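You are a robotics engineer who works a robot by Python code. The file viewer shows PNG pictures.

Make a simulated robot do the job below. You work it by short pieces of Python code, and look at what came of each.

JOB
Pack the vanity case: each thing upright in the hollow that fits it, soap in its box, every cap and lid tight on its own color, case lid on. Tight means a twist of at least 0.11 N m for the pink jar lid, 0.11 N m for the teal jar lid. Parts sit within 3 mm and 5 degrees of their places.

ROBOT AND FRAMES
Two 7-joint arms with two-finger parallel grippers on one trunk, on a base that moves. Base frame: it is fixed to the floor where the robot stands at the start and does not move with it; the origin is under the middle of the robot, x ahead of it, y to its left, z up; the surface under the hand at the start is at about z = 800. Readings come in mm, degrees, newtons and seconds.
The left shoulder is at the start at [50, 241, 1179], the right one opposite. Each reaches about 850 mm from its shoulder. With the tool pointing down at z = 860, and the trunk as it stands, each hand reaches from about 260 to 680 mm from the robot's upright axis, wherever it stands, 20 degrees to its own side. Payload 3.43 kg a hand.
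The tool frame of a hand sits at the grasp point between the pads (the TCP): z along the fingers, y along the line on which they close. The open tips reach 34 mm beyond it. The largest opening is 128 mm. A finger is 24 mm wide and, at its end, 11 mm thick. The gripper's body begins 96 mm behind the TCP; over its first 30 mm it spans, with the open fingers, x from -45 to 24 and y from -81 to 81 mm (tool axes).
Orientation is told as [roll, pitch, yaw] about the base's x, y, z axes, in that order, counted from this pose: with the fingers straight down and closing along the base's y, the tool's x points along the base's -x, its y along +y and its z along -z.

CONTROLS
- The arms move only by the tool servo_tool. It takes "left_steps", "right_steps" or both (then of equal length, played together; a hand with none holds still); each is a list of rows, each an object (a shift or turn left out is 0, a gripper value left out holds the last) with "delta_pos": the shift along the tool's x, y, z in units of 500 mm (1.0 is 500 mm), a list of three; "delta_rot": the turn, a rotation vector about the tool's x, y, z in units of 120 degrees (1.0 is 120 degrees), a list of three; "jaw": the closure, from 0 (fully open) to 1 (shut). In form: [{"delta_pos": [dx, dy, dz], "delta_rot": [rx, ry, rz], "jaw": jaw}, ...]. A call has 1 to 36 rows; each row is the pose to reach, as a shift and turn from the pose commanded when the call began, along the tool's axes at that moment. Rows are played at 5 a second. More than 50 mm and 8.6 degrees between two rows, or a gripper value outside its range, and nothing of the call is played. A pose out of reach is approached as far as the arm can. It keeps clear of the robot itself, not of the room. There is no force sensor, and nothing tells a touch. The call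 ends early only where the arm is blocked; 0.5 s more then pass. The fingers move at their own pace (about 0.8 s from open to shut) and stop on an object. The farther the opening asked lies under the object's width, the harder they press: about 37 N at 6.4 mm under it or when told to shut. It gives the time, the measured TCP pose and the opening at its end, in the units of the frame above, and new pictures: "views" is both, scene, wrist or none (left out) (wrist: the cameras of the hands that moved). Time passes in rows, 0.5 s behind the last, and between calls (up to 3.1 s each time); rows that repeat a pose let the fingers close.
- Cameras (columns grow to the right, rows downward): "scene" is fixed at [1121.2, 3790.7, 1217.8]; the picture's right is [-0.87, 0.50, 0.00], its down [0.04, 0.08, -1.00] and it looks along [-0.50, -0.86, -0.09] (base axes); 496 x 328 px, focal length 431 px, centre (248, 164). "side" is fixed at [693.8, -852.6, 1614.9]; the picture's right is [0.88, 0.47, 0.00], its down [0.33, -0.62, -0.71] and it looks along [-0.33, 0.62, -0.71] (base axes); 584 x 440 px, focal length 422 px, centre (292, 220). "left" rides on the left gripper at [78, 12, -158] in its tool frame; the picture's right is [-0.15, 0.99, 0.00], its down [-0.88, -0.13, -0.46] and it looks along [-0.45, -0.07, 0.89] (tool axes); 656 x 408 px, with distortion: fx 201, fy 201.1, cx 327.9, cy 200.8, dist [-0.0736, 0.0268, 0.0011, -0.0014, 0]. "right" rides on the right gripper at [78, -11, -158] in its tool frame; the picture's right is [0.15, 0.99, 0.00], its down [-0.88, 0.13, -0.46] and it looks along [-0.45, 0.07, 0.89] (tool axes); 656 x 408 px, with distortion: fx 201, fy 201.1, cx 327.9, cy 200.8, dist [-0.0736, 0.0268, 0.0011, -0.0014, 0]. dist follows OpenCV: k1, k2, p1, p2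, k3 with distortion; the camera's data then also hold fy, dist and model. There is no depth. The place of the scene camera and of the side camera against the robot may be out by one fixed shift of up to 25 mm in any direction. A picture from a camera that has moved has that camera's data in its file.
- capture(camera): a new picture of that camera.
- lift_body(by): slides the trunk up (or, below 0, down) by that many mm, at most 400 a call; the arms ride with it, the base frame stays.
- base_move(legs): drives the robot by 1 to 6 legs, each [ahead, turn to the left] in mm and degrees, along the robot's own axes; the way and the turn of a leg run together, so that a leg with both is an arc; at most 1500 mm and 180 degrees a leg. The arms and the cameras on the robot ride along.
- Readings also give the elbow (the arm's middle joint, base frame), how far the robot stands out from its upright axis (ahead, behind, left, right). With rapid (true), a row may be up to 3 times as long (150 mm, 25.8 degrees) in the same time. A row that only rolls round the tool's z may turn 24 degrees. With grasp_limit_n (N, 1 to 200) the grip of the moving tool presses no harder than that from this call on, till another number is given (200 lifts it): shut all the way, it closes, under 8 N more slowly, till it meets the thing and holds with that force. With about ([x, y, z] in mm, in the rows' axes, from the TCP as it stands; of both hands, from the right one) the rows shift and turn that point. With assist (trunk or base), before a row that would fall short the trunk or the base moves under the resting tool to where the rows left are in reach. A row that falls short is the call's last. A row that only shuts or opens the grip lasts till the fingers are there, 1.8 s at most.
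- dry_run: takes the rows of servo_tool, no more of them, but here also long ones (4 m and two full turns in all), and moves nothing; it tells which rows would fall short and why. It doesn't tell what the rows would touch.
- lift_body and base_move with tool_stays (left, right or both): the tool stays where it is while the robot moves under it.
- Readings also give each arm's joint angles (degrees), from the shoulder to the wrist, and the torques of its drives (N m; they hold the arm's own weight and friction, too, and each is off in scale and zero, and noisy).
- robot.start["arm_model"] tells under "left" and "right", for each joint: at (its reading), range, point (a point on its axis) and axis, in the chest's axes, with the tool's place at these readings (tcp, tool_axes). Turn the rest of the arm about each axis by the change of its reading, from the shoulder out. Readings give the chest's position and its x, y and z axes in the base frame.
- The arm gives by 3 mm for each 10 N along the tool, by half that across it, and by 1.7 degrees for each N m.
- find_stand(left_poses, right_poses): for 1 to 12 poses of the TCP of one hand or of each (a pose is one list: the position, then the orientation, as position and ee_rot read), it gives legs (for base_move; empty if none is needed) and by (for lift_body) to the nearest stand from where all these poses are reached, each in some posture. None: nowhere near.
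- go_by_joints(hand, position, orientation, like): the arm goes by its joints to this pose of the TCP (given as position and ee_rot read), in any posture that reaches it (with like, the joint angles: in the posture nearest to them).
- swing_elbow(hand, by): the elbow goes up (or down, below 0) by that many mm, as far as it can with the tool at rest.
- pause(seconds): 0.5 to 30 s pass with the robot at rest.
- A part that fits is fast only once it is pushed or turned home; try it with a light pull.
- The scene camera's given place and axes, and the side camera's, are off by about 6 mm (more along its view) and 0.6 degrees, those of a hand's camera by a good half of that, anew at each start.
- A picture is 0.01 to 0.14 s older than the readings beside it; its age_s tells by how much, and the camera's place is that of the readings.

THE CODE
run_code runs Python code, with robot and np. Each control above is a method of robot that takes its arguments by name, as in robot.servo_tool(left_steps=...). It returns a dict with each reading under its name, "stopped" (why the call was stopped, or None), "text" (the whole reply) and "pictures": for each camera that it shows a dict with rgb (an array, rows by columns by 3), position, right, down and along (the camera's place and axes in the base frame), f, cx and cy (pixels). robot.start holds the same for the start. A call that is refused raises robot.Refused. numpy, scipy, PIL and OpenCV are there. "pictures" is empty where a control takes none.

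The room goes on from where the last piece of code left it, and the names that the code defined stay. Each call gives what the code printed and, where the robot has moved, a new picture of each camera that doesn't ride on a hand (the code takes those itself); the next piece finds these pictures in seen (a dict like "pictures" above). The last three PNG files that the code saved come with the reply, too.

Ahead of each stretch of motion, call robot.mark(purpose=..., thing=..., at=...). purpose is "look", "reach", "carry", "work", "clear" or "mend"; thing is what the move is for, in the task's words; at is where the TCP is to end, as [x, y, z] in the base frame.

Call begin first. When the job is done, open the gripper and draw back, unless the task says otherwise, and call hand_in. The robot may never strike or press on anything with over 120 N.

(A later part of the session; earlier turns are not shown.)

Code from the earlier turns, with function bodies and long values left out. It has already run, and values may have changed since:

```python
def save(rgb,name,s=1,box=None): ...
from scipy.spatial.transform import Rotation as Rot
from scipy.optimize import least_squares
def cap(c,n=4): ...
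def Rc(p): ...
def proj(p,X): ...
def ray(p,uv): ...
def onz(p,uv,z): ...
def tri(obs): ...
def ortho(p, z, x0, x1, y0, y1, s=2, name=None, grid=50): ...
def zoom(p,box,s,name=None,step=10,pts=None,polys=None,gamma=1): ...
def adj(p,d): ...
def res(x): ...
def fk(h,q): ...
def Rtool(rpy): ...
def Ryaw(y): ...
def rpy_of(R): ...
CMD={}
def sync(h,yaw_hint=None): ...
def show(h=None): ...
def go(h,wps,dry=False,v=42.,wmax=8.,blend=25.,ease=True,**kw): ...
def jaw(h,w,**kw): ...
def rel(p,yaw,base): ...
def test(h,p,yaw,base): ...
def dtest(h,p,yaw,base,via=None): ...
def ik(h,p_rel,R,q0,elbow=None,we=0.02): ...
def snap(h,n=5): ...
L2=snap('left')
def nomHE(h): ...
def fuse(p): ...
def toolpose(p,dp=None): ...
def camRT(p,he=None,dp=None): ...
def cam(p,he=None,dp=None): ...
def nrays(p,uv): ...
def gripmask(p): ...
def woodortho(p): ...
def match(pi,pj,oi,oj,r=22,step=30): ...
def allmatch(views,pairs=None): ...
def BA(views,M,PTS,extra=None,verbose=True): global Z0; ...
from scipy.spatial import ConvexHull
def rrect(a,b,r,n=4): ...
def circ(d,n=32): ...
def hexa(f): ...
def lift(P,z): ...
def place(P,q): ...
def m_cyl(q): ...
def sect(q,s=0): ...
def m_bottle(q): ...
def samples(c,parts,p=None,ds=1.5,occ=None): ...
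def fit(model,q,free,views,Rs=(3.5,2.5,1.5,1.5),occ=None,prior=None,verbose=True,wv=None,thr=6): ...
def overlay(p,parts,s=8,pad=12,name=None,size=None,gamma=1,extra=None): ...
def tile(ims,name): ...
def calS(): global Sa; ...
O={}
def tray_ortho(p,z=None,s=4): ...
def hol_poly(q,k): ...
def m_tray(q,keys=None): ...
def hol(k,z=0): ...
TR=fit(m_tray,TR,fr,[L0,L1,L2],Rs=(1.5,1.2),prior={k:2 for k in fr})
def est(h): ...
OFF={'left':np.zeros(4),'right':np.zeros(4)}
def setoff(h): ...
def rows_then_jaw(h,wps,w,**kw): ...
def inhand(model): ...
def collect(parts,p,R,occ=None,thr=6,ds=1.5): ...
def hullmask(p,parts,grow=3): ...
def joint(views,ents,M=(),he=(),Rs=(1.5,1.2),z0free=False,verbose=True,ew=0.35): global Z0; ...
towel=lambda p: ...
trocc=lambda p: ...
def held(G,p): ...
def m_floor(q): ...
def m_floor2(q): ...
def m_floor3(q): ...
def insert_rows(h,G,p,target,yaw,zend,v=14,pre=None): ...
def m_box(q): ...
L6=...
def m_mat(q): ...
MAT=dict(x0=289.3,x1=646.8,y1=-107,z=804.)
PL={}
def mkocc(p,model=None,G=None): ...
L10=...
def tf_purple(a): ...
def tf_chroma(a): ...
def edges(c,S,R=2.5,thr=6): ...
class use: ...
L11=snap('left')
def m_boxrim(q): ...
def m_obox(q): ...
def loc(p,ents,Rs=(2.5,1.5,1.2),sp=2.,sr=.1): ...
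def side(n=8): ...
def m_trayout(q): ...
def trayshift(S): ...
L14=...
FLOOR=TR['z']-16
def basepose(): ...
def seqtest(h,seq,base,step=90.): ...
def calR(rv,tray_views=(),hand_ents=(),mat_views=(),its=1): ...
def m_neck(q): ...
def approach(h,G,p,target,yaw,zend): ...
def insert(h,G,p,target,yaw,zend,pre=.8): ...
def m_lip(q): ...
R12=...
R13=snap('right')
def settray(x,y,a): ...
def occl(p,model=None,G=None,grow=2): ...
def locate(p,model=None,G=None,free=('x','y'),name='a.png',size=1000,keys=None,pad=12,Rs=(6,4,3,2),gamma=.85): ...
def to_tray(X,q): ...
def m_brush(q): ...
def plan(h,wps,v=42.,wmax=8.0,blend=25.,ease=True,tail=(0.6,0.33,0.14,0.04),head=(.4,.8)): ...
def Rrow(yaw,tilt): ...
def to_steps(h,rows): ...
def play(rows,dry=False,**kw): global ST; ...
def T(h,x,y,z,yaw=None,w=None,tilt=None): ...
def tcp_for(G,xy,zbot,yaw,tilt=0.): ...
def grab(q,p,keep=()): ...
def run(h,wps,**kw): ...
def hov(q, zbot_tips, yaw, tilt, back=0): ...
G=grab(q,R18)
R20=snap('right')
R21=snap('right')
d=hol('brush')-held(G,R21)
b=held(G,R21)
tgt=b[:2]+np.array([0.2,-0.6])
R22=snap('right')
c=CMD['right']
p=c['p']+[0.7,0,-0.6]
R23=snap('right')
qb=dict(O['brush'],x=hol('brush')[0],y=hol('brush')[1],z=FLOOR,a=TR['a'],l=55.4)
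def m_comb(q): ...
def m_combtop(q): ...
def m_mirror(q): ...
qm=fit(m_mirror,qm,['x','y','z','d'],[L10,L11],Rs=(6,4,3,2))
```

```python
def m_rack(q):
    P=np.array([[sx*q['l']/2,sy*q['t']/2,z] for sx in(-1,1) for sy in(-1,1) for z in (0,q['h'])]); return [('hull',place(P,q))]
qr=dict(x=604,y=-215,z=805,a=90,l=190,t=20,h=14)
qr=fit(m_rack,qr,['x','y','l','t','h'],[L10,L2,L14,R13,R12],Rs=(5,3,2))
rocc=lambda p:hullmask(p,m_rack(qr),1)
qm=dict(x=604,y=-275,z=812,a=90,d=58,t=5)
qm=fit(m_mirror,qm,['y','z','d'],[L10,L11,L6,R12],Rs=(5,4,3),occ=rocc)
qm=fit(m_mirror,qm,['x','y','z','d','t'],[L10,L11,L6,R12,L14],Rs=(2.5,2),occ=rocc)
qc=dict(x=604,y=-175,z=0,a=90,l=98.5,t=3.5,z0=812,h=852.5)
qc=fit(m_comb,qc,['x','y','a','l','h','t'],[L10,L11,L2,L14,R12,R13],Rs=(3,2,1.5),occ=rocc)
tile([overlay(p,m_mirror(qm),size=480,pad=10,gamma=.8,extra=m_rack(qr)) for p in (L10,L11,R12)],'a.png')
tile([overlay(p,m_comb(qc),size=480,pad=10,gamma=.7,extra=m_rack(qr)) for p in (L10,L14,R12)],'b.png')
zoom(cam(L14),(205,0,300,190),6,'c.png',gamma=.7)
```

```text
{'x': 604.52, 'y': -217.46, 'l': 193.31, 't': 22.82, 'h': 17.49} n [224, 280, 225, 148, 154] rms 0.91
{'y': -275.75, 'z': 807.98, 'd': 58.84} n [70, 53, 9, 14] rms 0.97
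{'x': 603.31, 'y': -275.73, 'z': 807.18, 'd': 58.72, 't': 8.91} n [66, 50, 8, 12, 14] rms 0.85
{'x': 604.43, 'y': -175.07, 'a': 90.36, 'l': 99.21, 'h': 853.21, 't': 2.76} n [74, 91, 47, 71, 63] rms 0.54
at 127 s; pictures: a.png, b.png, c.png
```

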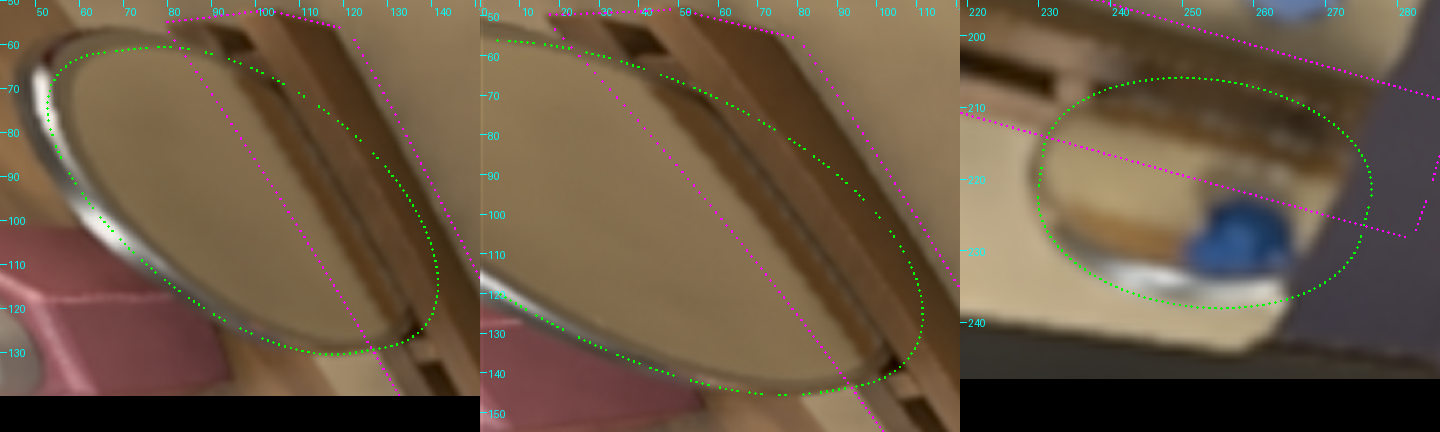

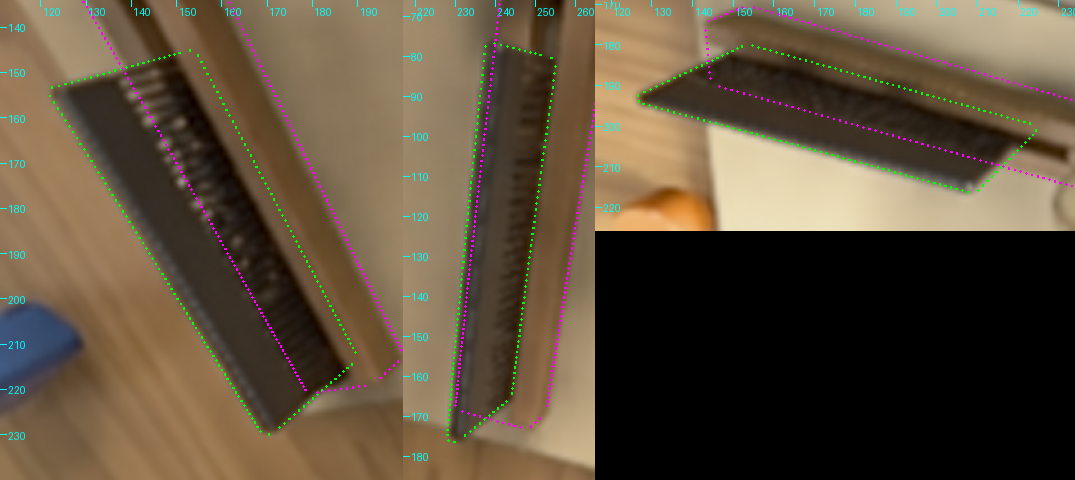

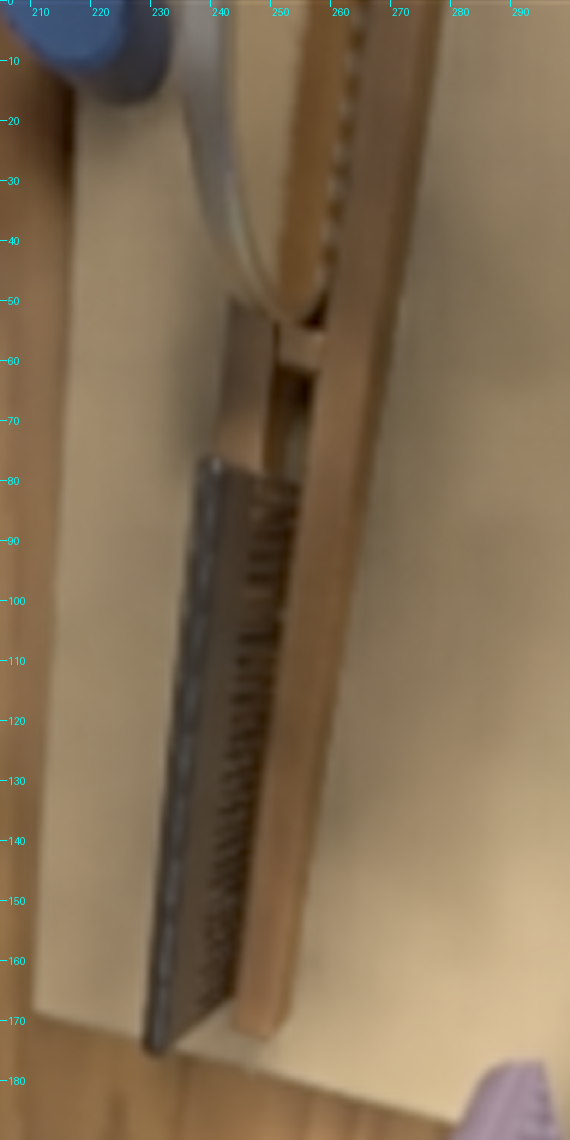

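```python
def fitpts(model,q,free,obs,prior=None):
    q=dict(q); q0=dict(q)
    def res(x):
        qq=dict(q); qq.update(zip(free,x+np.array([q0[k] for k in free]))); r=[]
        for p,pts in obs:
            uv=proj(cam(p),model(qq)[0][1]); eq=ConvexHull(uv).equations
            r+=list((np.array(pts,float)@eq[:,:2].T+eq[:,2]).max(1))
        return np.r_[r,[xx/(prior or {}).get(k,20) for xx,k in zip(x,free)]]
    s=least_squares(res,np.zeros(len(free)),loss='soft_l1',f_scale=.5); q.update({k:q0[k]+v for k,v in zip(free,s.x)})
    print({k:round(q[k],2) for k in free},np.std(s.fun).round(2)); return q
obsM=[(L10,[(45,70),(47,63),(53,58.5),(62,56.3),(72,56.3),(82,58),(47,80),(52,90),(60,102),(70,112),(82,120),(100,128),(115,130),(128,128.7)]),
      (R12,[(228.3,219),(229,225),(233,230.5),(240,234.3),(250,237),(262,237.7)]),(L14,[(235.3,0),(236,15),(238.5,30),(242,42),(247,50),(254,54)])]
qm=fitpts(m_mirror,dict(x=604,y=-275,z=812,a=90,d=57,t=5,ry=0),['x','y','z','d','t','ry'],obsM,prior=dict(t=1,ry=3))
qm=fit(m_mirror,qm,['x','y','z','d','t','ry'],[L10,L11,L6,R12,L14],Rs=(1.2,1.2),occ=rocc,prior=dict(t=.5,ry=2))
tile([overlay(p,m_mirror(qm),size=480,pad=10,gamma=.8) for p in (L10,L11,R12)],'a.png')
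```

```text
{'x': np.float64(598.23), 'y': np.float64(-276.91), 'z': np.float64(810.13), 'd': np.float64(60.8), 't': np.float64(3.26), 'ry': np.float64(6.35)} 0.8
{'x': 601.65, 'y': -277.02, 'z': 808.58, 'd': 61.29, 't': 3.74, 'ry': 3.13} n [76, 51, 9, 14, 17] rms 0.6
at 127 s; pictures: a.png
```

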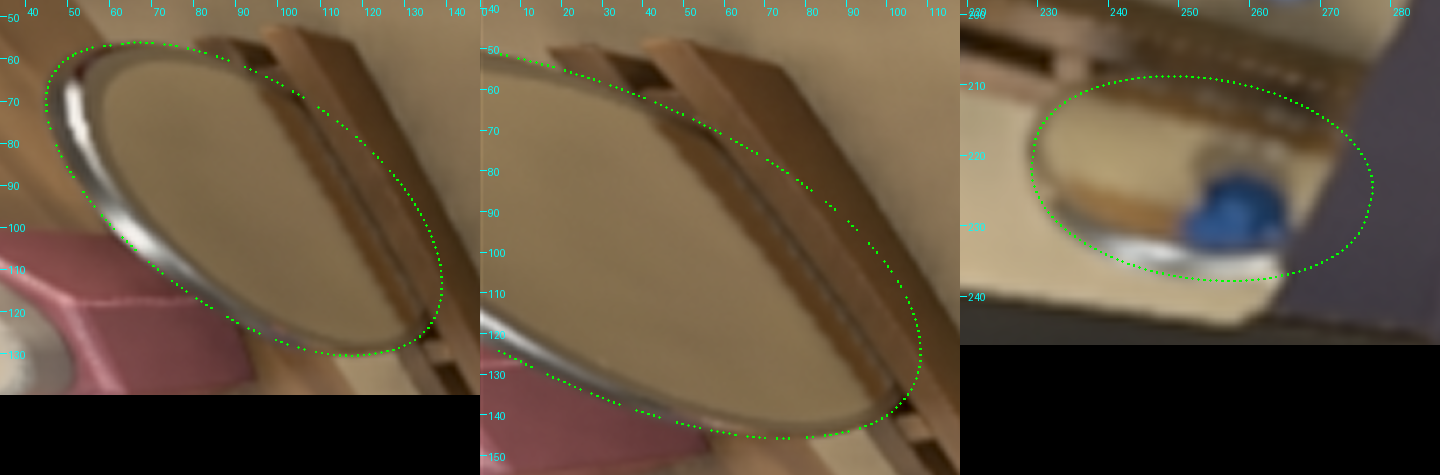

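```python
c=CMD['right']['p']; OFF['right']=np.array([-1.5,2,0,0.])
robot.mark(purpose='reach',thing='mirror',at=[604.3,-277,876])
wp=[(c[0],c[1],930,None,64,10),T('right',590,-150,955,-95,34,0),T('right',604.3,-277,950,-90,28,0),T('right',604.3,-277,918,-90,28,0)]
if run('right',wp,blend=[25,60,25]):
    R24=snap('right'); save(R24['rgb'],'a.png',2); setoff('right')
    overlay(R24,m_mirror(qm),size=800,pad=20,name='b.png',gamma=.8,extra=m_comb(qc))
    overlay(R24,m_comb(qc),size=800,pad=20,name='c.png',gamma=.8)
```

```text
17 rows: every row is in reach
right pos [604.7, -276.9, 919.3] rot [-0.2, 0.0, -90.0] w 28.9 | cmd [ 605.8 -279.   918. ] -90.0 
   q [67.6, 117.4, -84.5, 97.8, -81.6, 74.4, -60.0] tau [0.0, 4.59, 6.3, -1.03, -0.02, 0.0, 0.07]
t 130.7 stopped None base [-18.5, -17.2, 50.5] chest [-20.2, -19.8, 1182.1]
est [ 603.61 -276.89  918.98] [-1.300e-01 -6.000e-02 -9.002e+01] off [-2.19  2.11  0.98 -0.02]
at 131 s; pictures: scene, side, a.png, b.png, c.png
```

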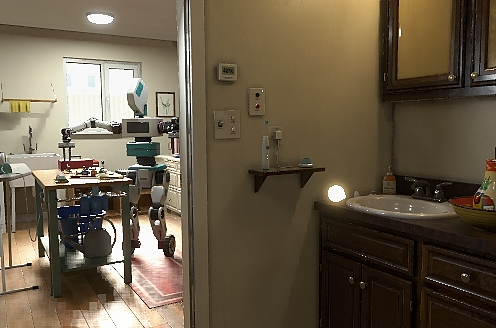

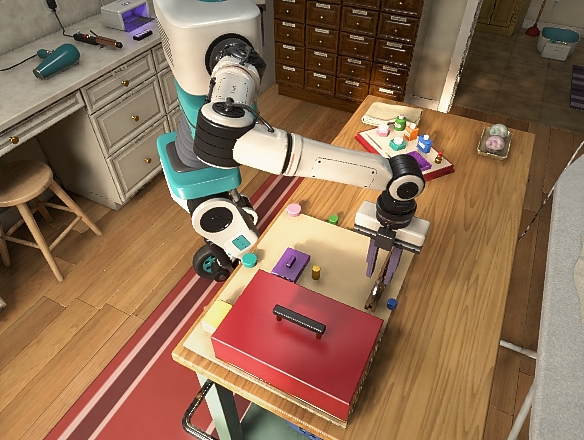

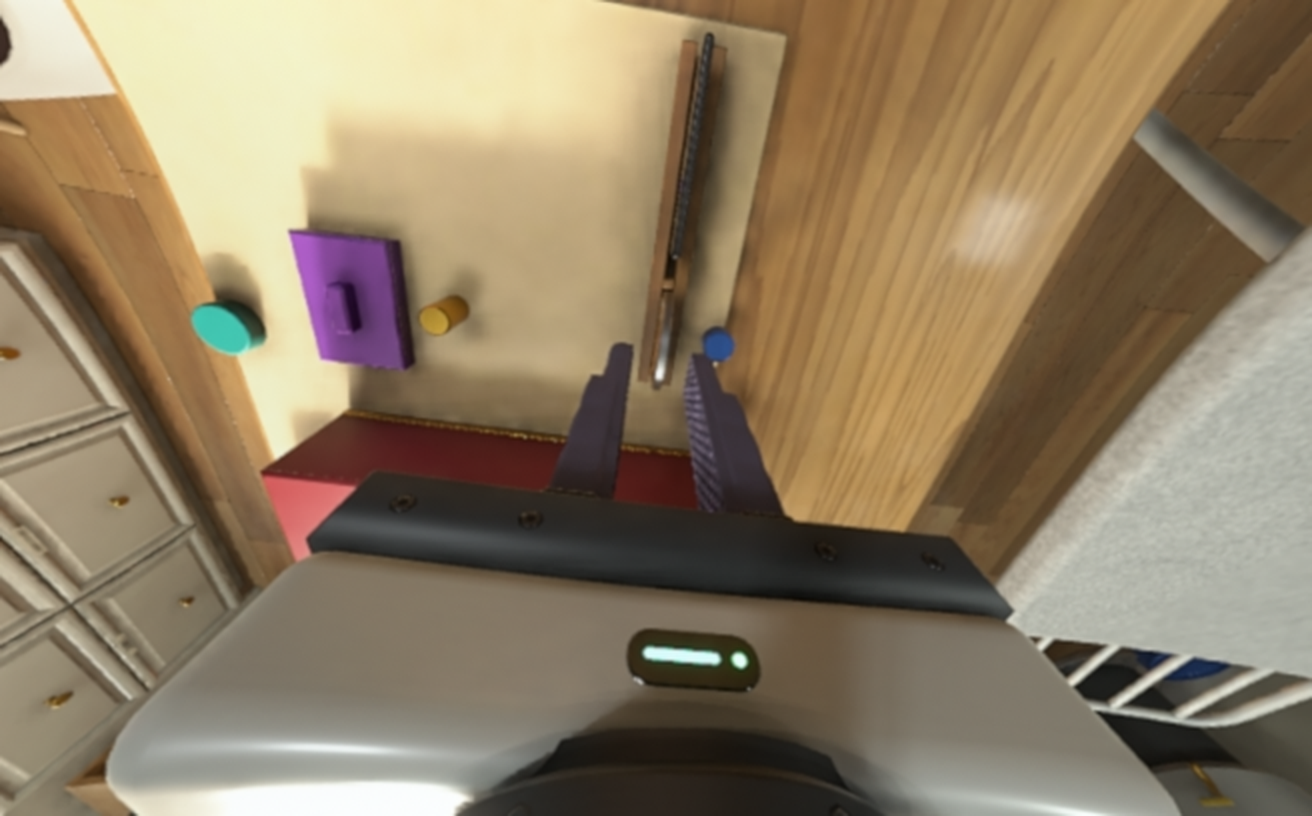

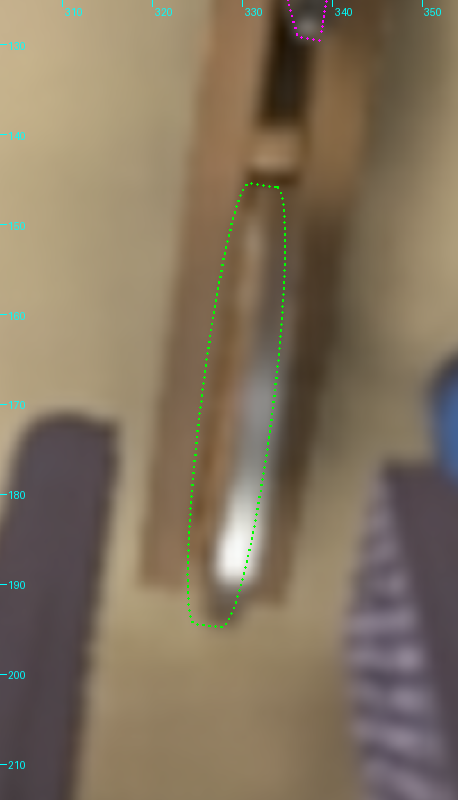

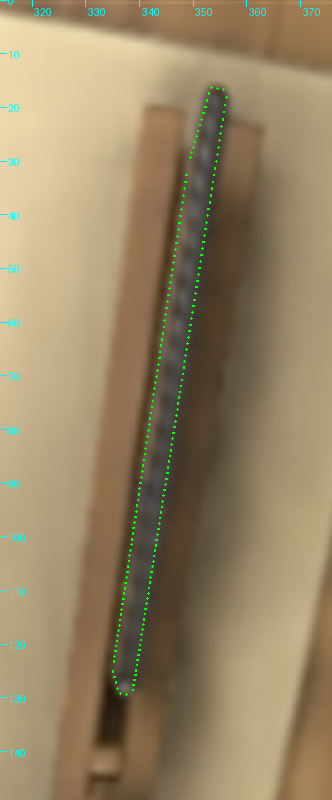

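```python
OFF['right']=np.array([-1.9,2.1,0,0.])
robot.mark(purpose='reach',thing='mirror',at=[604.4,-277,876])
play({'right':rows_then_jaw('right',[T('right',604.4,-277,900,-90,24),T('right',604.4,-277,876,-90,20)],0,v=22)},grasp_limit_n=20)
show('right'); R25=snap('right'); setoff('right')
Gm=grab(dict(qm,x=604.4,ry=0,t=4.8,a=90,d=61.5,z=808.3),R25); Gm.update(y=0.2,a=180,rx=0,ry=0); print(Gm)
overlay(R25,inhand(m_mirror)(Gm,R25),size=800,pad=25,name='b.png',gamma=.8)
```

```text
right pos [606.1, -277.1, 875.6] rot [0.1, 0.3, -90.0] w 4.3 | cmd [ 606.3 -279.1  876. ] -90.0 
   q [66.3, 114.8, -91.1, 96.1, -81.8, 66.3, -60.2] tau [0.49, 5.61, 5.8, -1.01, 0.1, 0.08, 0.02]
t 133.3 stopped None base [-18.5, -17.2, 50.5] chest [-20.2, -19.8, 1182.1]
est [ 605.54 -276.56  875.62] [ 5.000e-02  2.800e-01 -8.997e+01] off [-0.76  2.54 -0.38  0.03]
{'x': np.float64(0.7896158716395361), 'y': 0.2, 'z': np.float64(-67.31121066162676), 'a': 180, 'd': 61.5, 't': 4.8, 'ry': 0, 'rx': 0}
at 133 s; pictures: scene, side, b.png
```

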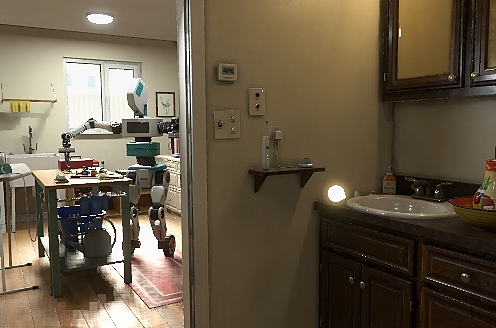

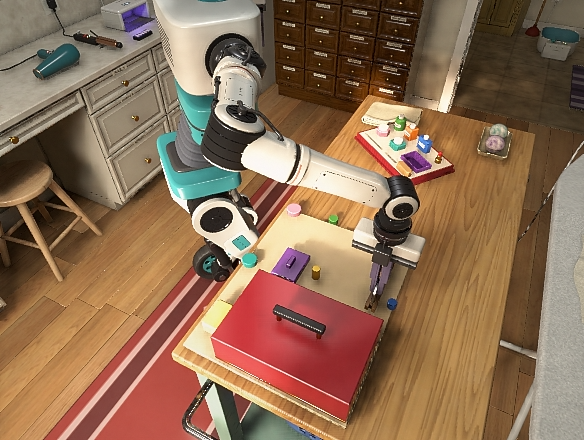

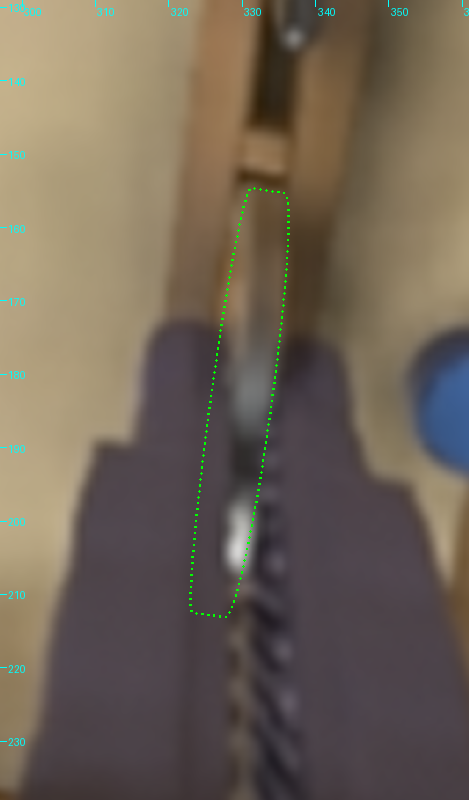

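```python
G=Gm; OFF['right']=np.array([-1.5,2.3,0.3,0.])
settray(496.3,286.1,-37.8)
yaw=TR['a']; t=tcp_for(G,hol('mirror'),TR['z']+6,yaw); c=CMD['right']['p']
robot.mark(purpose='carry',thing='mirror to its slot',at=list(tcp_for(G,hol('mirror'),FLOOR,yaw)))
wp=[(c[0]-.8,c[1],950),T('right',t[0],t[1],945,yaw),T('right',*t,yaw)]
rows=plan('right',wp,blend=[30,22],head=(.15,.3,.5,.8))
if 'every row' in play({'right':rows},dry=True)['text']:
    play({'right':rows}); show('right'); R26=snap('right')
    locate(R26,m_mirror,G,free=(),keys=['mirror'],pad=25,size=900); print(hol('mirror'))
    save(R26['rgb'],'b.png',2)
```

```text
20 rows: every row is in reach
right pos [473.1, 223.7, 897.1] rot [0.4, 0.0, -38.0] w 4.5 | cmd [475.9 220.  897.8] -37.8 
   q [71.8, 41.5, -72.4, 92.1, -103.7, 95.5, -43.9] tau [13.8, 1.3, 6.49, 1.23, 0.02, -0.01, 0.02]
t 137.6 stopped None base [-18.5, -17.2, 50.5] chest [-19.5, -18.8, 1180.3]
tray 496.18 286.22 -37.75
loc dp [-0.02  0.04  0.31 -0.06 -0.03 -0.01] sd [0.18 0.15 0.31] n 401 mad 0.19
est [472.59 223.75 898.24] [  0.31  -0.13 -37.96] off [-3.31  3.7   0.43 -0.16]
held bottom [473.69 223.62 830.94]
[475.09499452 222.11751134 824.8       ]
at 138 s; pictures: scene, side, a.png, b.png
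```

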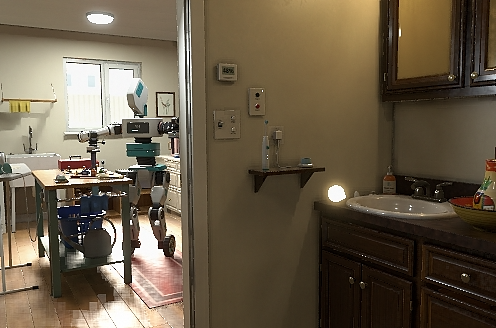

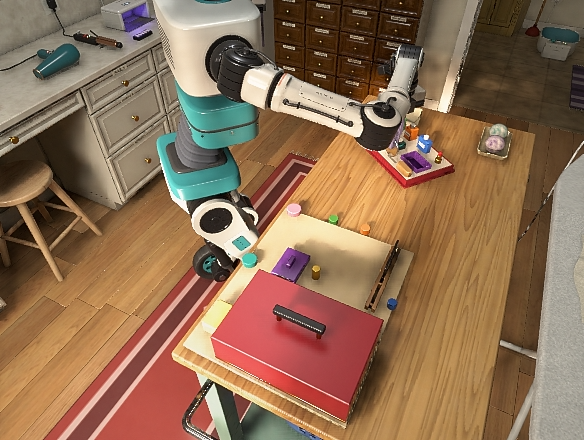

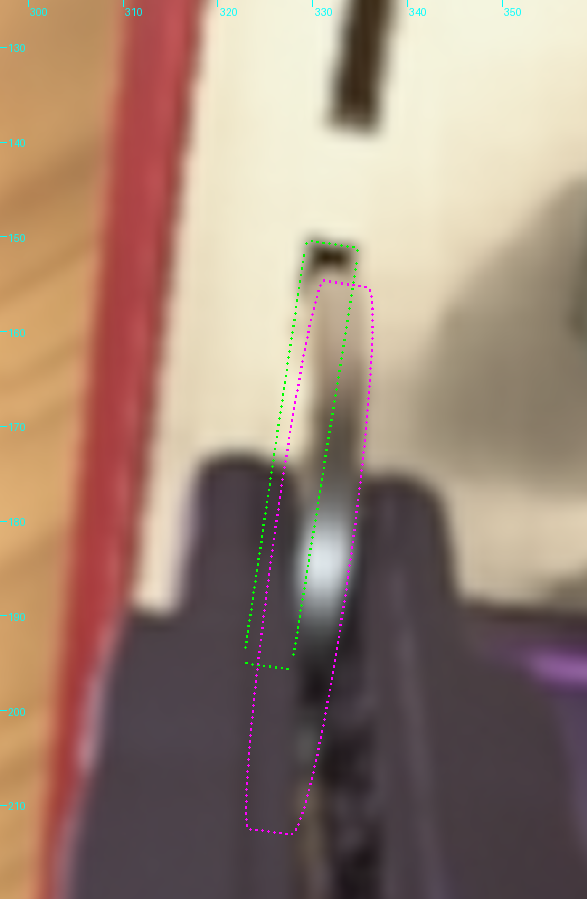

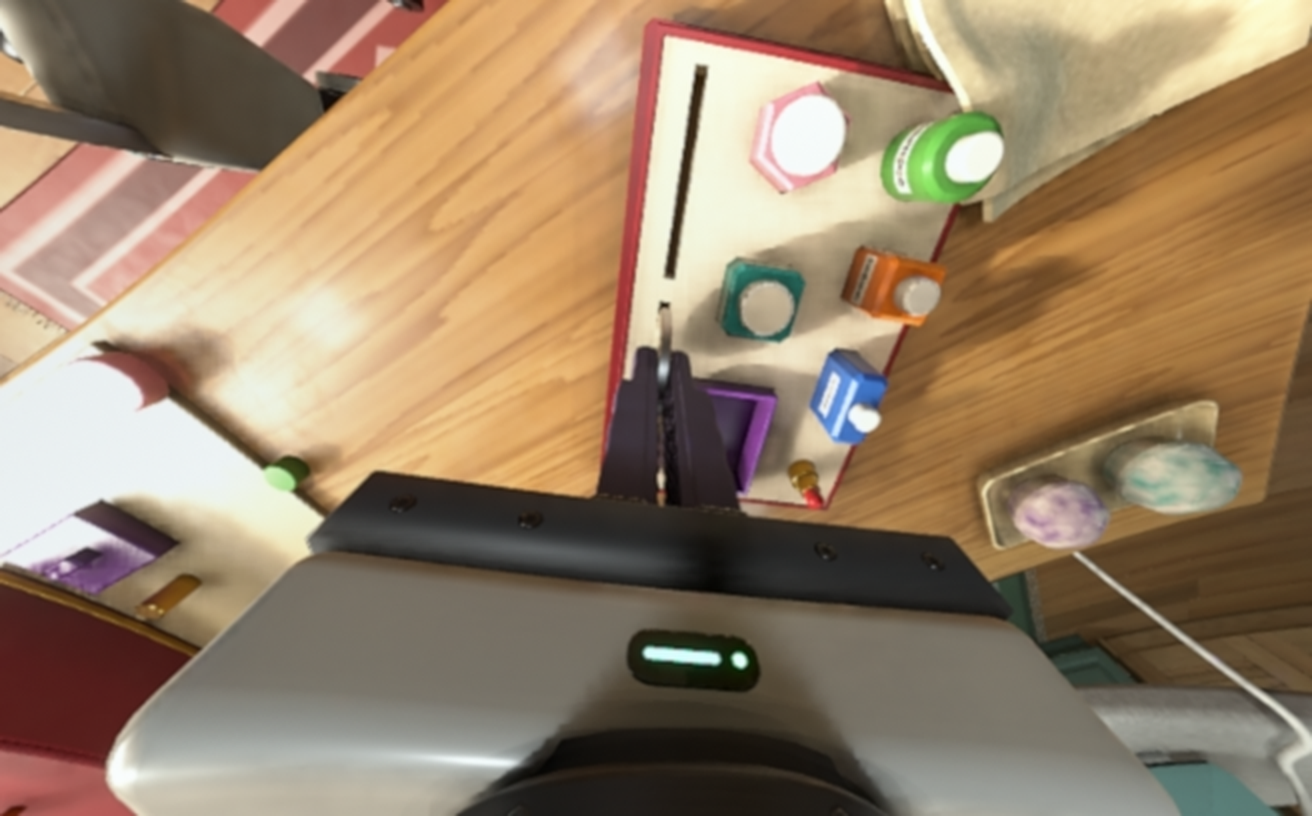

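```python
G['y']=0.05
insert('right',G,R26,hol('mirror')+np.array([-.3,.25,0]),TR['a']+180,FLOOR+.2,pre=1)
R27=snap('right'); locate(R27,m_mirror,G,free=(),keys=['mirror'],pad=25,size=800); print(hol('mirror'))
```

```text
correction [  1.2   -1.14 -21.94] yaw 0.21
right pos [476.4, 220.6, 875.5] rot [0.4, -0.1, -37.5] w 4.5 | cmd [477.1 218.9 875.9] -37.6 
   q [69.7, 42.0, -73.3, 91.6, -105.3, 92.9, -45.1] tau [13.12, 1.09, 6.21, 1.15, 0.31, 0.38, -0.04]
t 139.6 stopped None base [-18.5, -17.2, 50.5] chest [-19.3, -18.6, 1180.2]
tray 495.79 285.55 -37.51
loc dp [ 0.    0.08  0.05 -0.07  0.01  0.01] sd [0.16 0.12 0.28] n 421 mad 0.19
est [475.5  220.86 875.9 ] [  0.32  -0.13 -37.52] off [-1.61  1.95  0.03  0.06]
held bottom [476.51 220.62 808.59]
[474.97548668 221.36104771 824.8       ]
at 140 s; pictures: scene, side, a.png
```

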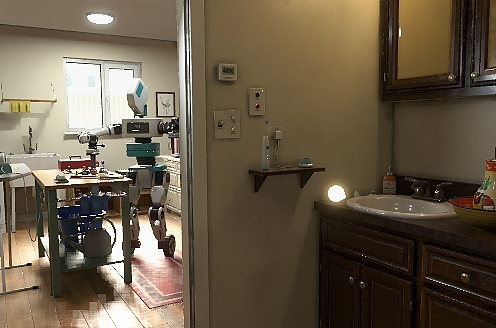

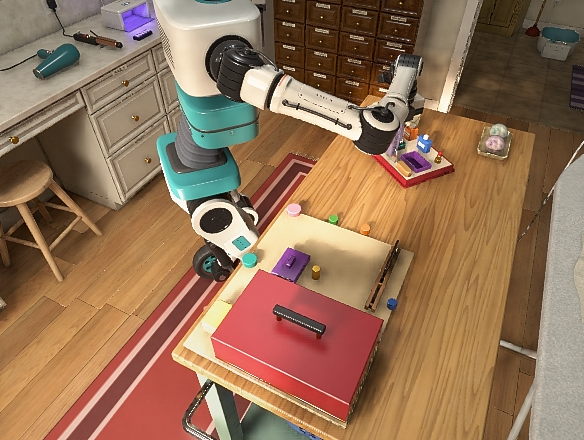

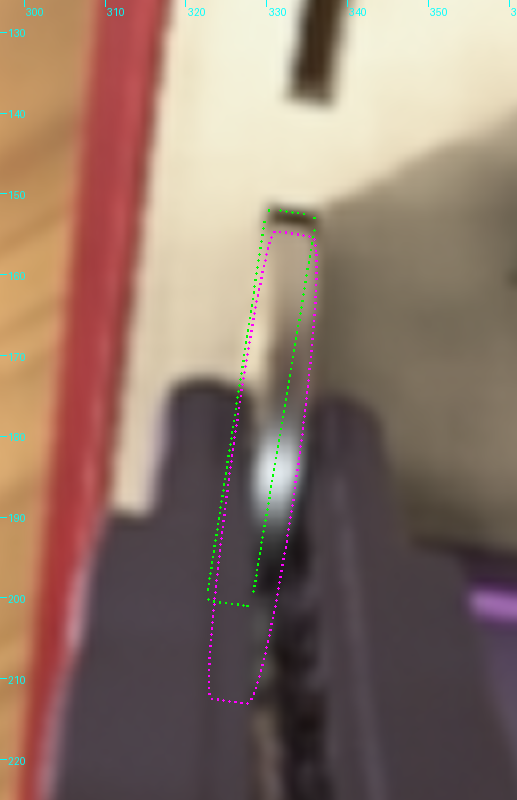

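```python
c=CMD['right']; p=c['p']+[-0.6,0.45,0]
robot.mark(purpose='clear',thing='mirror',at=[p[0],p[1],940])
play({'right':np.array([np.r_[p,c['yaw'],0],np.r_[p,c['yaw'],18]])})
PL['mirror']=(m_mirror,dict(x=hol('mirror')[0],y=hol('mirror')[1],z=FLOOR,a=TR['a'],d=61.5,t=4.7))
OFF['right']=np.array([-1.5,2.2,0.3,0.])
robot.mark(purpose='reach',thing='comb',at=[604.4,-175.1,869])
wp=[(p[0],p[1],940,None,18),T('right',604.4,-175.1,935,-89.7,26),T('right',604.4,-175.1,900,-89.7,26)]
if run('right',wp,blend=[22,25]):
    R28=snap('right'); setoff('right')
    qc2=fit(m_comb,qc,['x','y','a'],[R28],Rs=(3,2,1.5))
    overlay(R28,m_comb(qc2),size=900,pad=20,name='a.png',gamma=.7)
```

```text
16 rows: every row is in reach
right pos [602.5, -174.0, 899.5] rot [0.1, 0.1, -89.7] w 25.4 | cmd [ 605.9 -177.3  899.7] -89.7 
   q [62.7, 106.5, -79.0, 103.4, -86.1, 73.3, -42.8] tau [3.04, 6.08, 6.39, -0.53, 0.03, 0.04, 0.06]
t 144.5 stopped None base [-18.5, -17.2, 50.5] chest [-19.9, -19.8, 1184.1]
est [ 601.55 -174.16  899.7 ] [ 4.000e-02  8.000e-02 -8.971e+01] off [-4.35  3.14 -0.   -0.01]
{'x': 602.92, 'y': -173.77, 'a': 90.87} n [116] rms 0.57
at 145 s; pictures: scene, side, a.png
```

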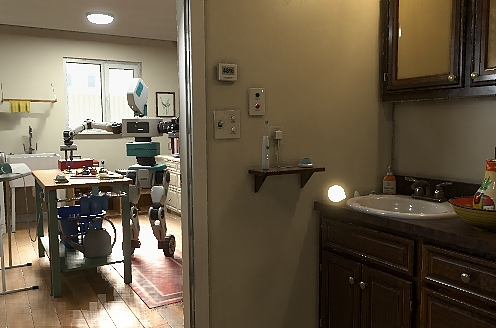

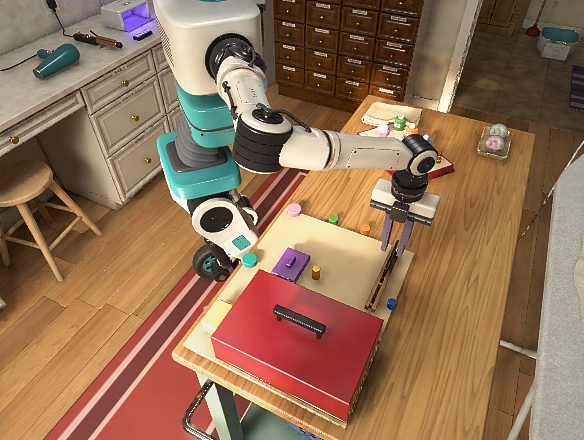

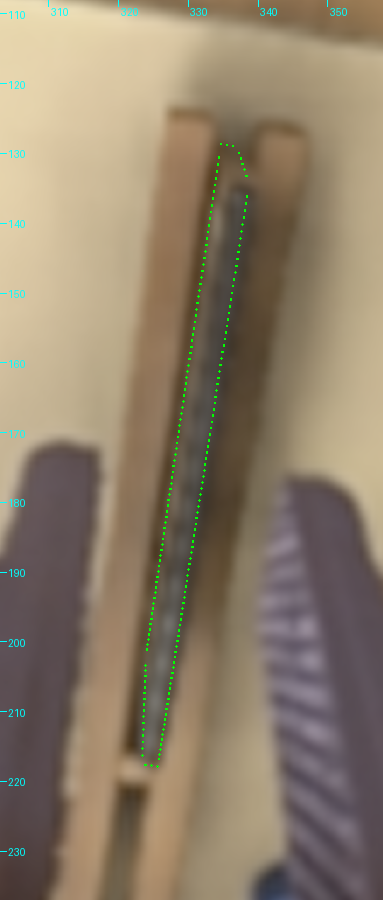

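```python
OFF['right']=np.array([-1.6,2.1,-0.3,0.])
play({'right':rows_then_jaw('right',[T('right',604.4,-175.1,888,-89.5,22),T('right',604.4,-175.1,869,-89.5,18)],0,v=18)},grasp_limit_n=20)
show('right'); R29=snap('right'); loc(R29,[(m_mat,MAT,None)],sp=.7); setoff('right')
qc3=dict(qc,z=808.,z0=0,h=45.2,t=3.5)
G=grab(qc3,R29); G.update(y=0.1,a=180,rx=0,ry=0); print(G)
overlay(R29,inhand(m_comb)(G,R29),size=900,pad=20,name='b.png',gamma=.7)
```

```text
right pos [605.4, -176.8, 869.4] rot [-0.2, 0.1, -89.7] w 4.1 | cmd [ 606.  -177.2  869.3] -89.5 
   q [60.5, 104.3, -82.0, 101.4, -86.8, 68.5, -43.0] tau [3.07, 6.84, 5.94, -0.7, 0.07, -0.08, 0.0]
t 147.8 stopped None base [-18.5, -17.2, 50.5] chest [-19.8, -19.8, 1184.0]
loc dp [-0.02 -0.34 -0.72 -0.04 -0.09 -0.47] sd [0.23 0.12 0.38] n 410 mad 0.09
est [ 604.74 -176.04  868.94] [-9.000e-02  0.000e+00 -9.017e+01] off [-1.26  1.16 -0.36 -0.67]
{'x': np.float64(-0.9721505379285666), 'y': 0.1, 'z': np.float64(-60.9362622931646), 'a': 180, 'l': np.float64(99.2139617888402), 't': 3.5, 'z0': 0, 'h': 45.2, 'ry': 0, 'rx': 0}
at 148 s; pictures: scene, side, b.png
```

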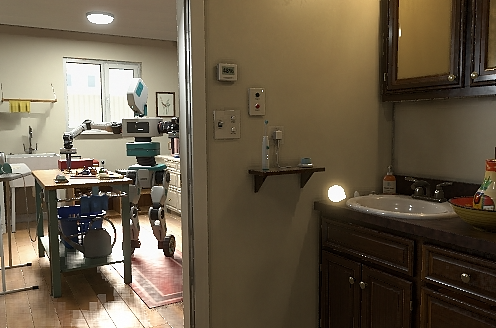

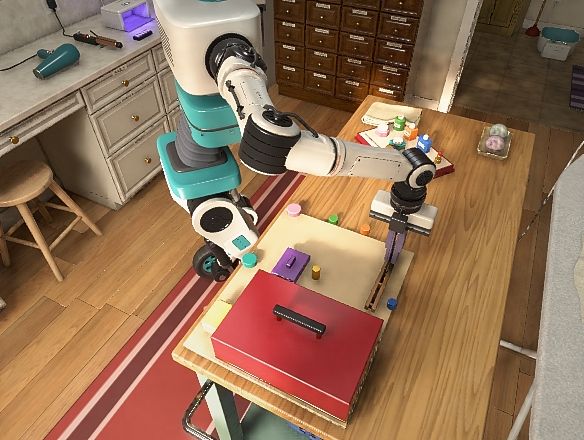

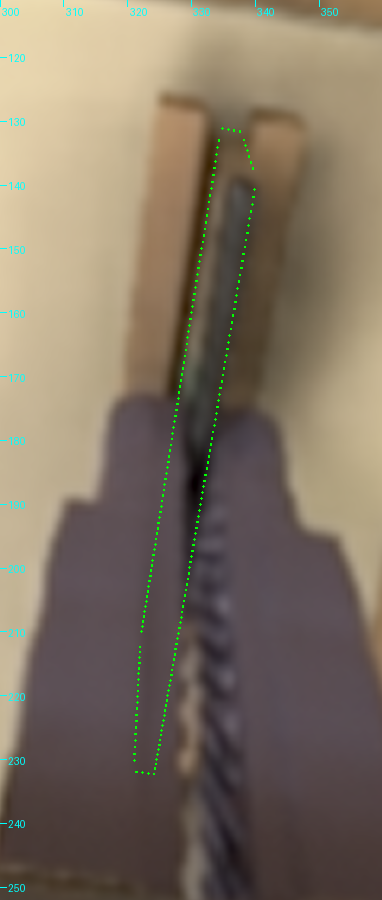

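```python
G['t']=4.2; OFF['right']=np.array([-2.2,2.6,0.3,0.])
settray(496.0,285.9,-37.6)
yaw=TR['a']; t=tcp_for(G,hol('comb'),TR['z']+7,yaw); c=CMD['right']['p']
robot.mark(purpose='carry',thing='comb to its slot',at=list(tcp_for(G,hol('comb'),FLOOR,yaw)))
wp=[(c[0],c[1],945),T('right',470,110,950,-48),T('right',t[0],t[1],950,yaw),T('right',*t,yaw)]
rows=plan('right',wp,blend=[30,60,28],head=(.15,.3,.5,.8))
if 'every row' in play({'right':rows},dry=True)['text']:
    play({'right':rows}); show('right'); R30=snap('right')
    locate(R30,m_comb,G,free=(),keys=['comb'],pad=20,size=1100); print(hol('comb'))
    S3=side(); overlay(S3,inhand(m_comb)(G,R30),size=700,name='b.png')
```

```text
20 rows: every row is in reach
right pos [403.7, 277.8, 894.2] rot [0.4, 0.2, -37.7] w 4.1 | cmd [403.6 275.8 892.4] -37.6 
   q [72.4, 29.5, -74.1, 89.3, -105.6, 96.2, -35.2] tau [14.34, 0.29, 6.25, 1.69, -0.02, 0.0, 0.06]
t 152.1 stopped None base [-18.5, -17.2, 50.5] chest [-19.2, -19.0, 1179.2]
tray 495.67 285.5 -37.44
loc dp [-0.05 -0.12 -0.38 -0.01 -0.    0.01] sd [0.17 0.16 0.51] n 150 mad 0.1
est [403.65 278.12 893.17] [  0.4    0.2  -37.65] off [ 0.07  2.36  0.73 -0.05]
held bottom [403.03 279.26 832.24]
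[400.36080929 278.36514637 824.8       ]
at 152 s; pictures: scene, side, a.png, b.png
```

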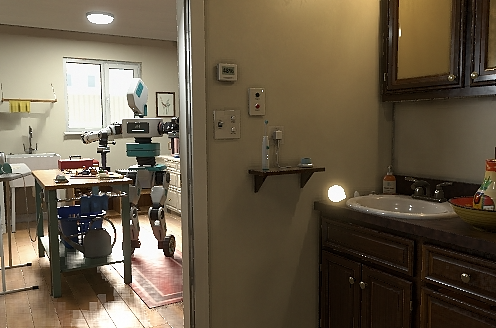

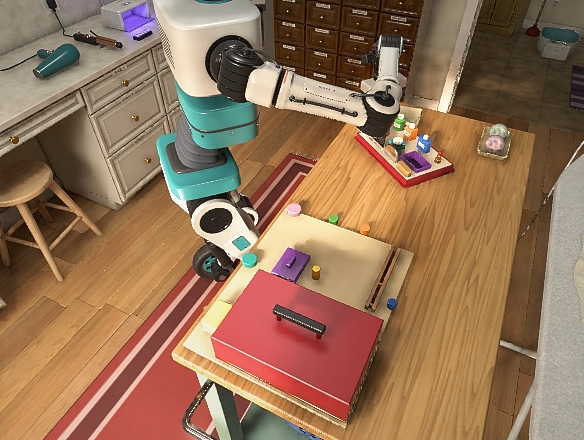

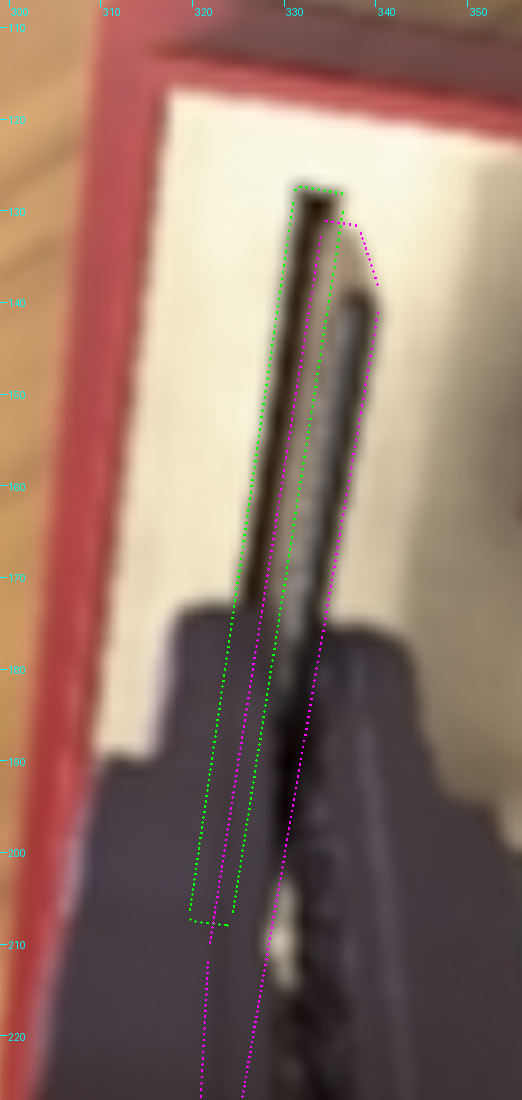

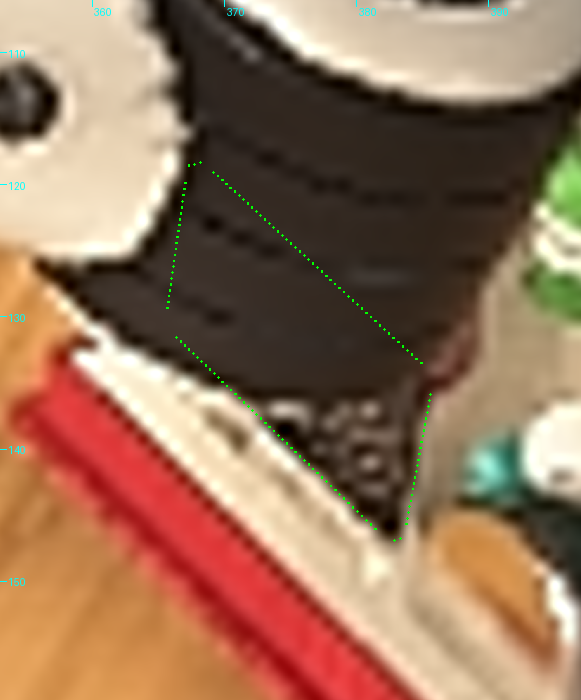

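```python
G['x']=-0.6
b=held(G,R30); tgt=b[:2]+(hol('comb')[:2]-b[:2])*0.8
approach('right',G,R30,tgt,TR['a']+180,TR['z']+3)
R31=snap('right'); locate(R31,m_comb,G,free=(),keys=['comb'],pad=20,size=1100); print(hol('comb'))
def uv_err(G,p,k): d=hol(k)-held(G,p); return Rot.from_euler('z',-TR['a'],degrees=True).apply(d).round(2)
print(uv_err(G,R31,'comb'))
```

```text
correction [-2.37 -0.54 -4.43] yaw 0.21
right pos [401.3, 276.7, 887.1] rot [0.4, 0.2, -37.7] w 4.1 | cmd [401.2 275.2 888. ] -37.4 
   q [71.8, 29.5, -74.4, 89.8, -106.0, 95.7, -34.7] tau [14.24, -0.72, 6.28, 1.32, 0.02, -0.02, 0.02]
t 153.1 stopped None base [-18.5, -17.2, 50.5] chest [-19.3, -19.0, 1179.2]
tray 495.6 285.78 -37.39
loc dp [ 0.03  0.01 -0.17 -0.   -0.    0.  ] sd [0.18 0.17 0.52] n 121 mad 0.06
est [400.4  277.27 887.21] [  0.37   0.16 -37.67] off [-0.81  2.05 -0.79 -0.28]
held bottom [400.09 278.13 826.28]
[400.29322543 278.56543551 824.8       ]
[-0.11  0.47 -1.48]
at 153 s; pictures: scene, side, a.png
```

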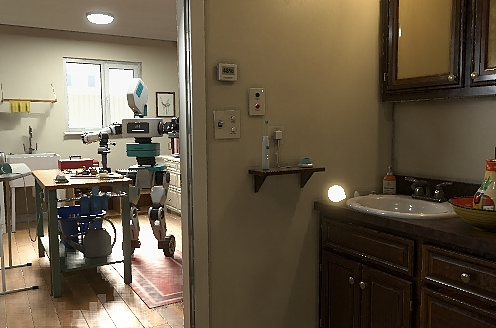

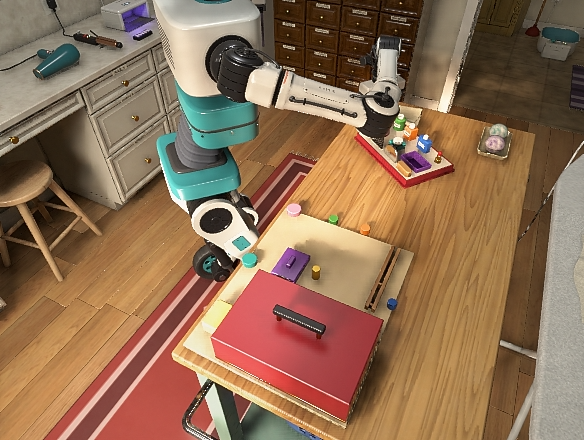

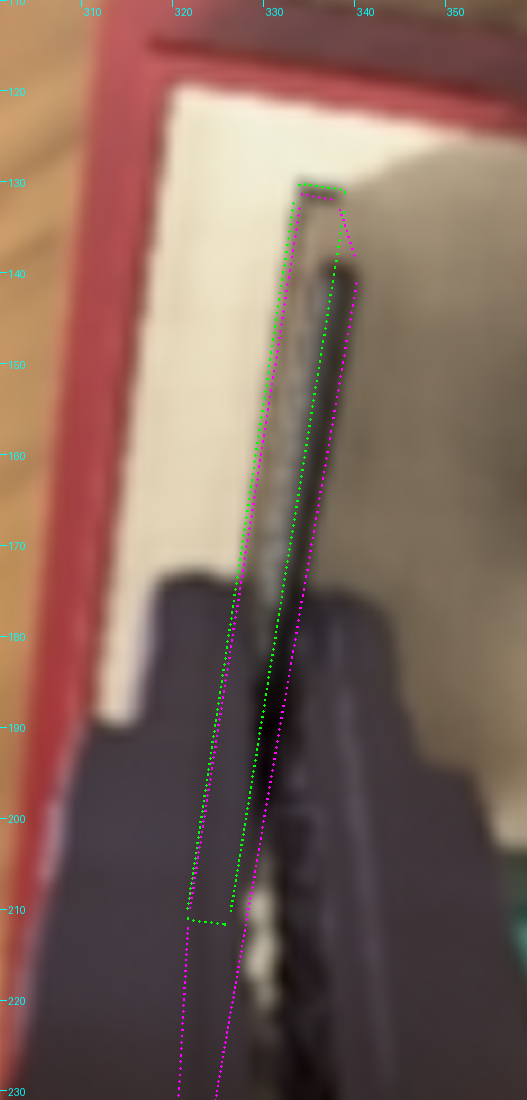

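```python
b=held(G,R31); tgt=b[:2]+(hol('comb')[:2]-b[:2])*0.7
insert('right',G,R31,tgt,TR['a']+180-0.1,FLOOR+.2,pre=0.)
R32=snap('right'); locate(R32,m_comb,G,free=(),keys=['comb'],pad=20,size=1000); print(uv_err(G,R32,'comb'))
```

```text
correction [  0.14   0.31 -17.28] yaw 0.18
right pos [401.2, 278.0, 883.2] rot [0.4, 0.4, -37.1] w 4.8 | cmd [401.4 275.5 870.7] -37.2 
   q [71.3, 29.2, -74.8, 89.1, -106.5, 95.0, -35.6] tau [5.02, -1.09, 0.17, -0.64, -0.4, -1.19, 0.02]
t 155.2 stopped None base [-18.5, -17.2, 50.5] chest [-19.9, -19.3, 1179.6]
tray 495.42 286.07 -37.38
loc dp [ 0.1  -0.09 -1.44 -0.02  0.02 -0.  ] sd [0.17 0.16 0.49] n 125 mad 0.07
est [400.   278.06 881.67] [  0.34   0.34 -37.09] off [-1.35  2.54 10.95  0.13]
held bottom [399.51 279.01 820.74]
[0.59 0.22 4.06]
at 156 s; pictures: scene, side, a.png
```

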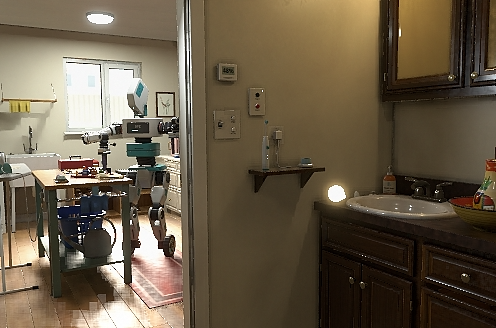

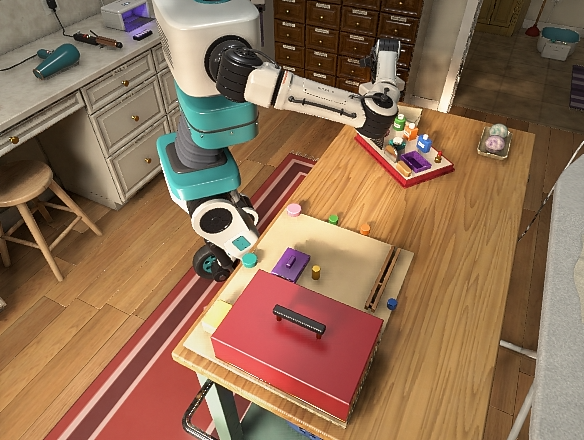

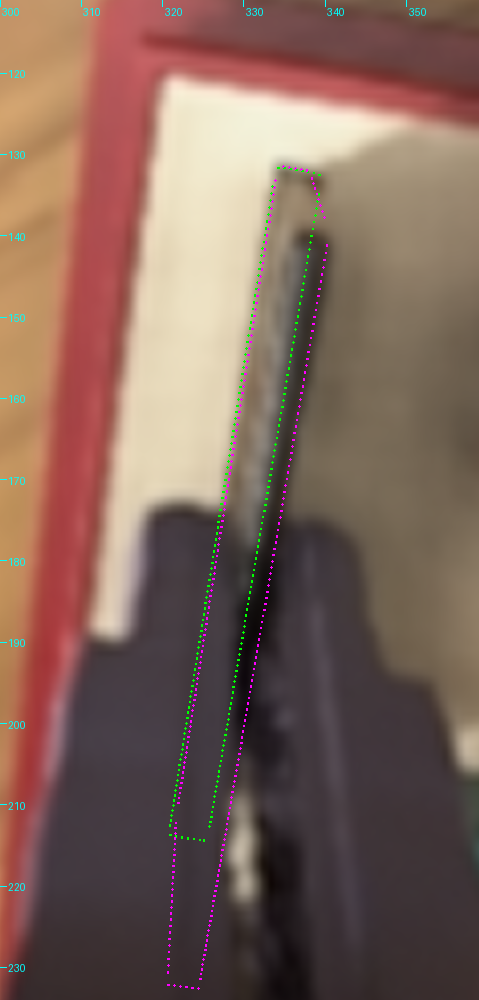

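```python
c=CMD['right']; p=c['p']
robot.mark(purpose='mend',thing='comb, caught on the edge of its slot',at=[p[0]-1,p[1]+2,887])
play({'right':np.array([np.r_[p[0],p[1],z,c['yaw'],0] for z in (877,883,886.5,887.5)])}); show('right')
R33=snap('right',10); locate(R33,m_comb,G,free=(),keys=['comb'],pad=20,size=1000); print(uv_err(G,R33,'comb'))
tile([zoom(cam(p_),(322,122,348,180),16,gamma=1.0) for p_ in (R30,R31,R33)],'b.png')
```

```text
right pos [399.7, 277.2, 887.1] rot [0.3, 0.3, -37.1] w 4.2 | cmd [401.4 275.5 887.5] -37.2 
   q [71.8, 29.3, -74.6, 89.7, -106.1, 95.6, -35.1] tau [14.78, 0.04, 6.47, 1.34, 0.1, 0.11, 0.01]
t 156.7 stopped None base [-18.5, -17.2, 50.5] chest [-20.9, -19.6, 1180.4]
tray 495.47 285.82 -37.32
loc dp [ 0.09 -0.01 -0.74 -0.01  0.01  0.01] sd [0.17 0.17 0.54] n 123 mad 0.07
est [399.7  277.81 886.48] [  0.25   0.3  -37.08] off [-1.66  2.28 -1.02  0.14]
held bottom [399.18 278.65 825.55]
[ 0.89  0.47 -0.75]
at 157 s; pictures: scene, side, a.png, b.png
```

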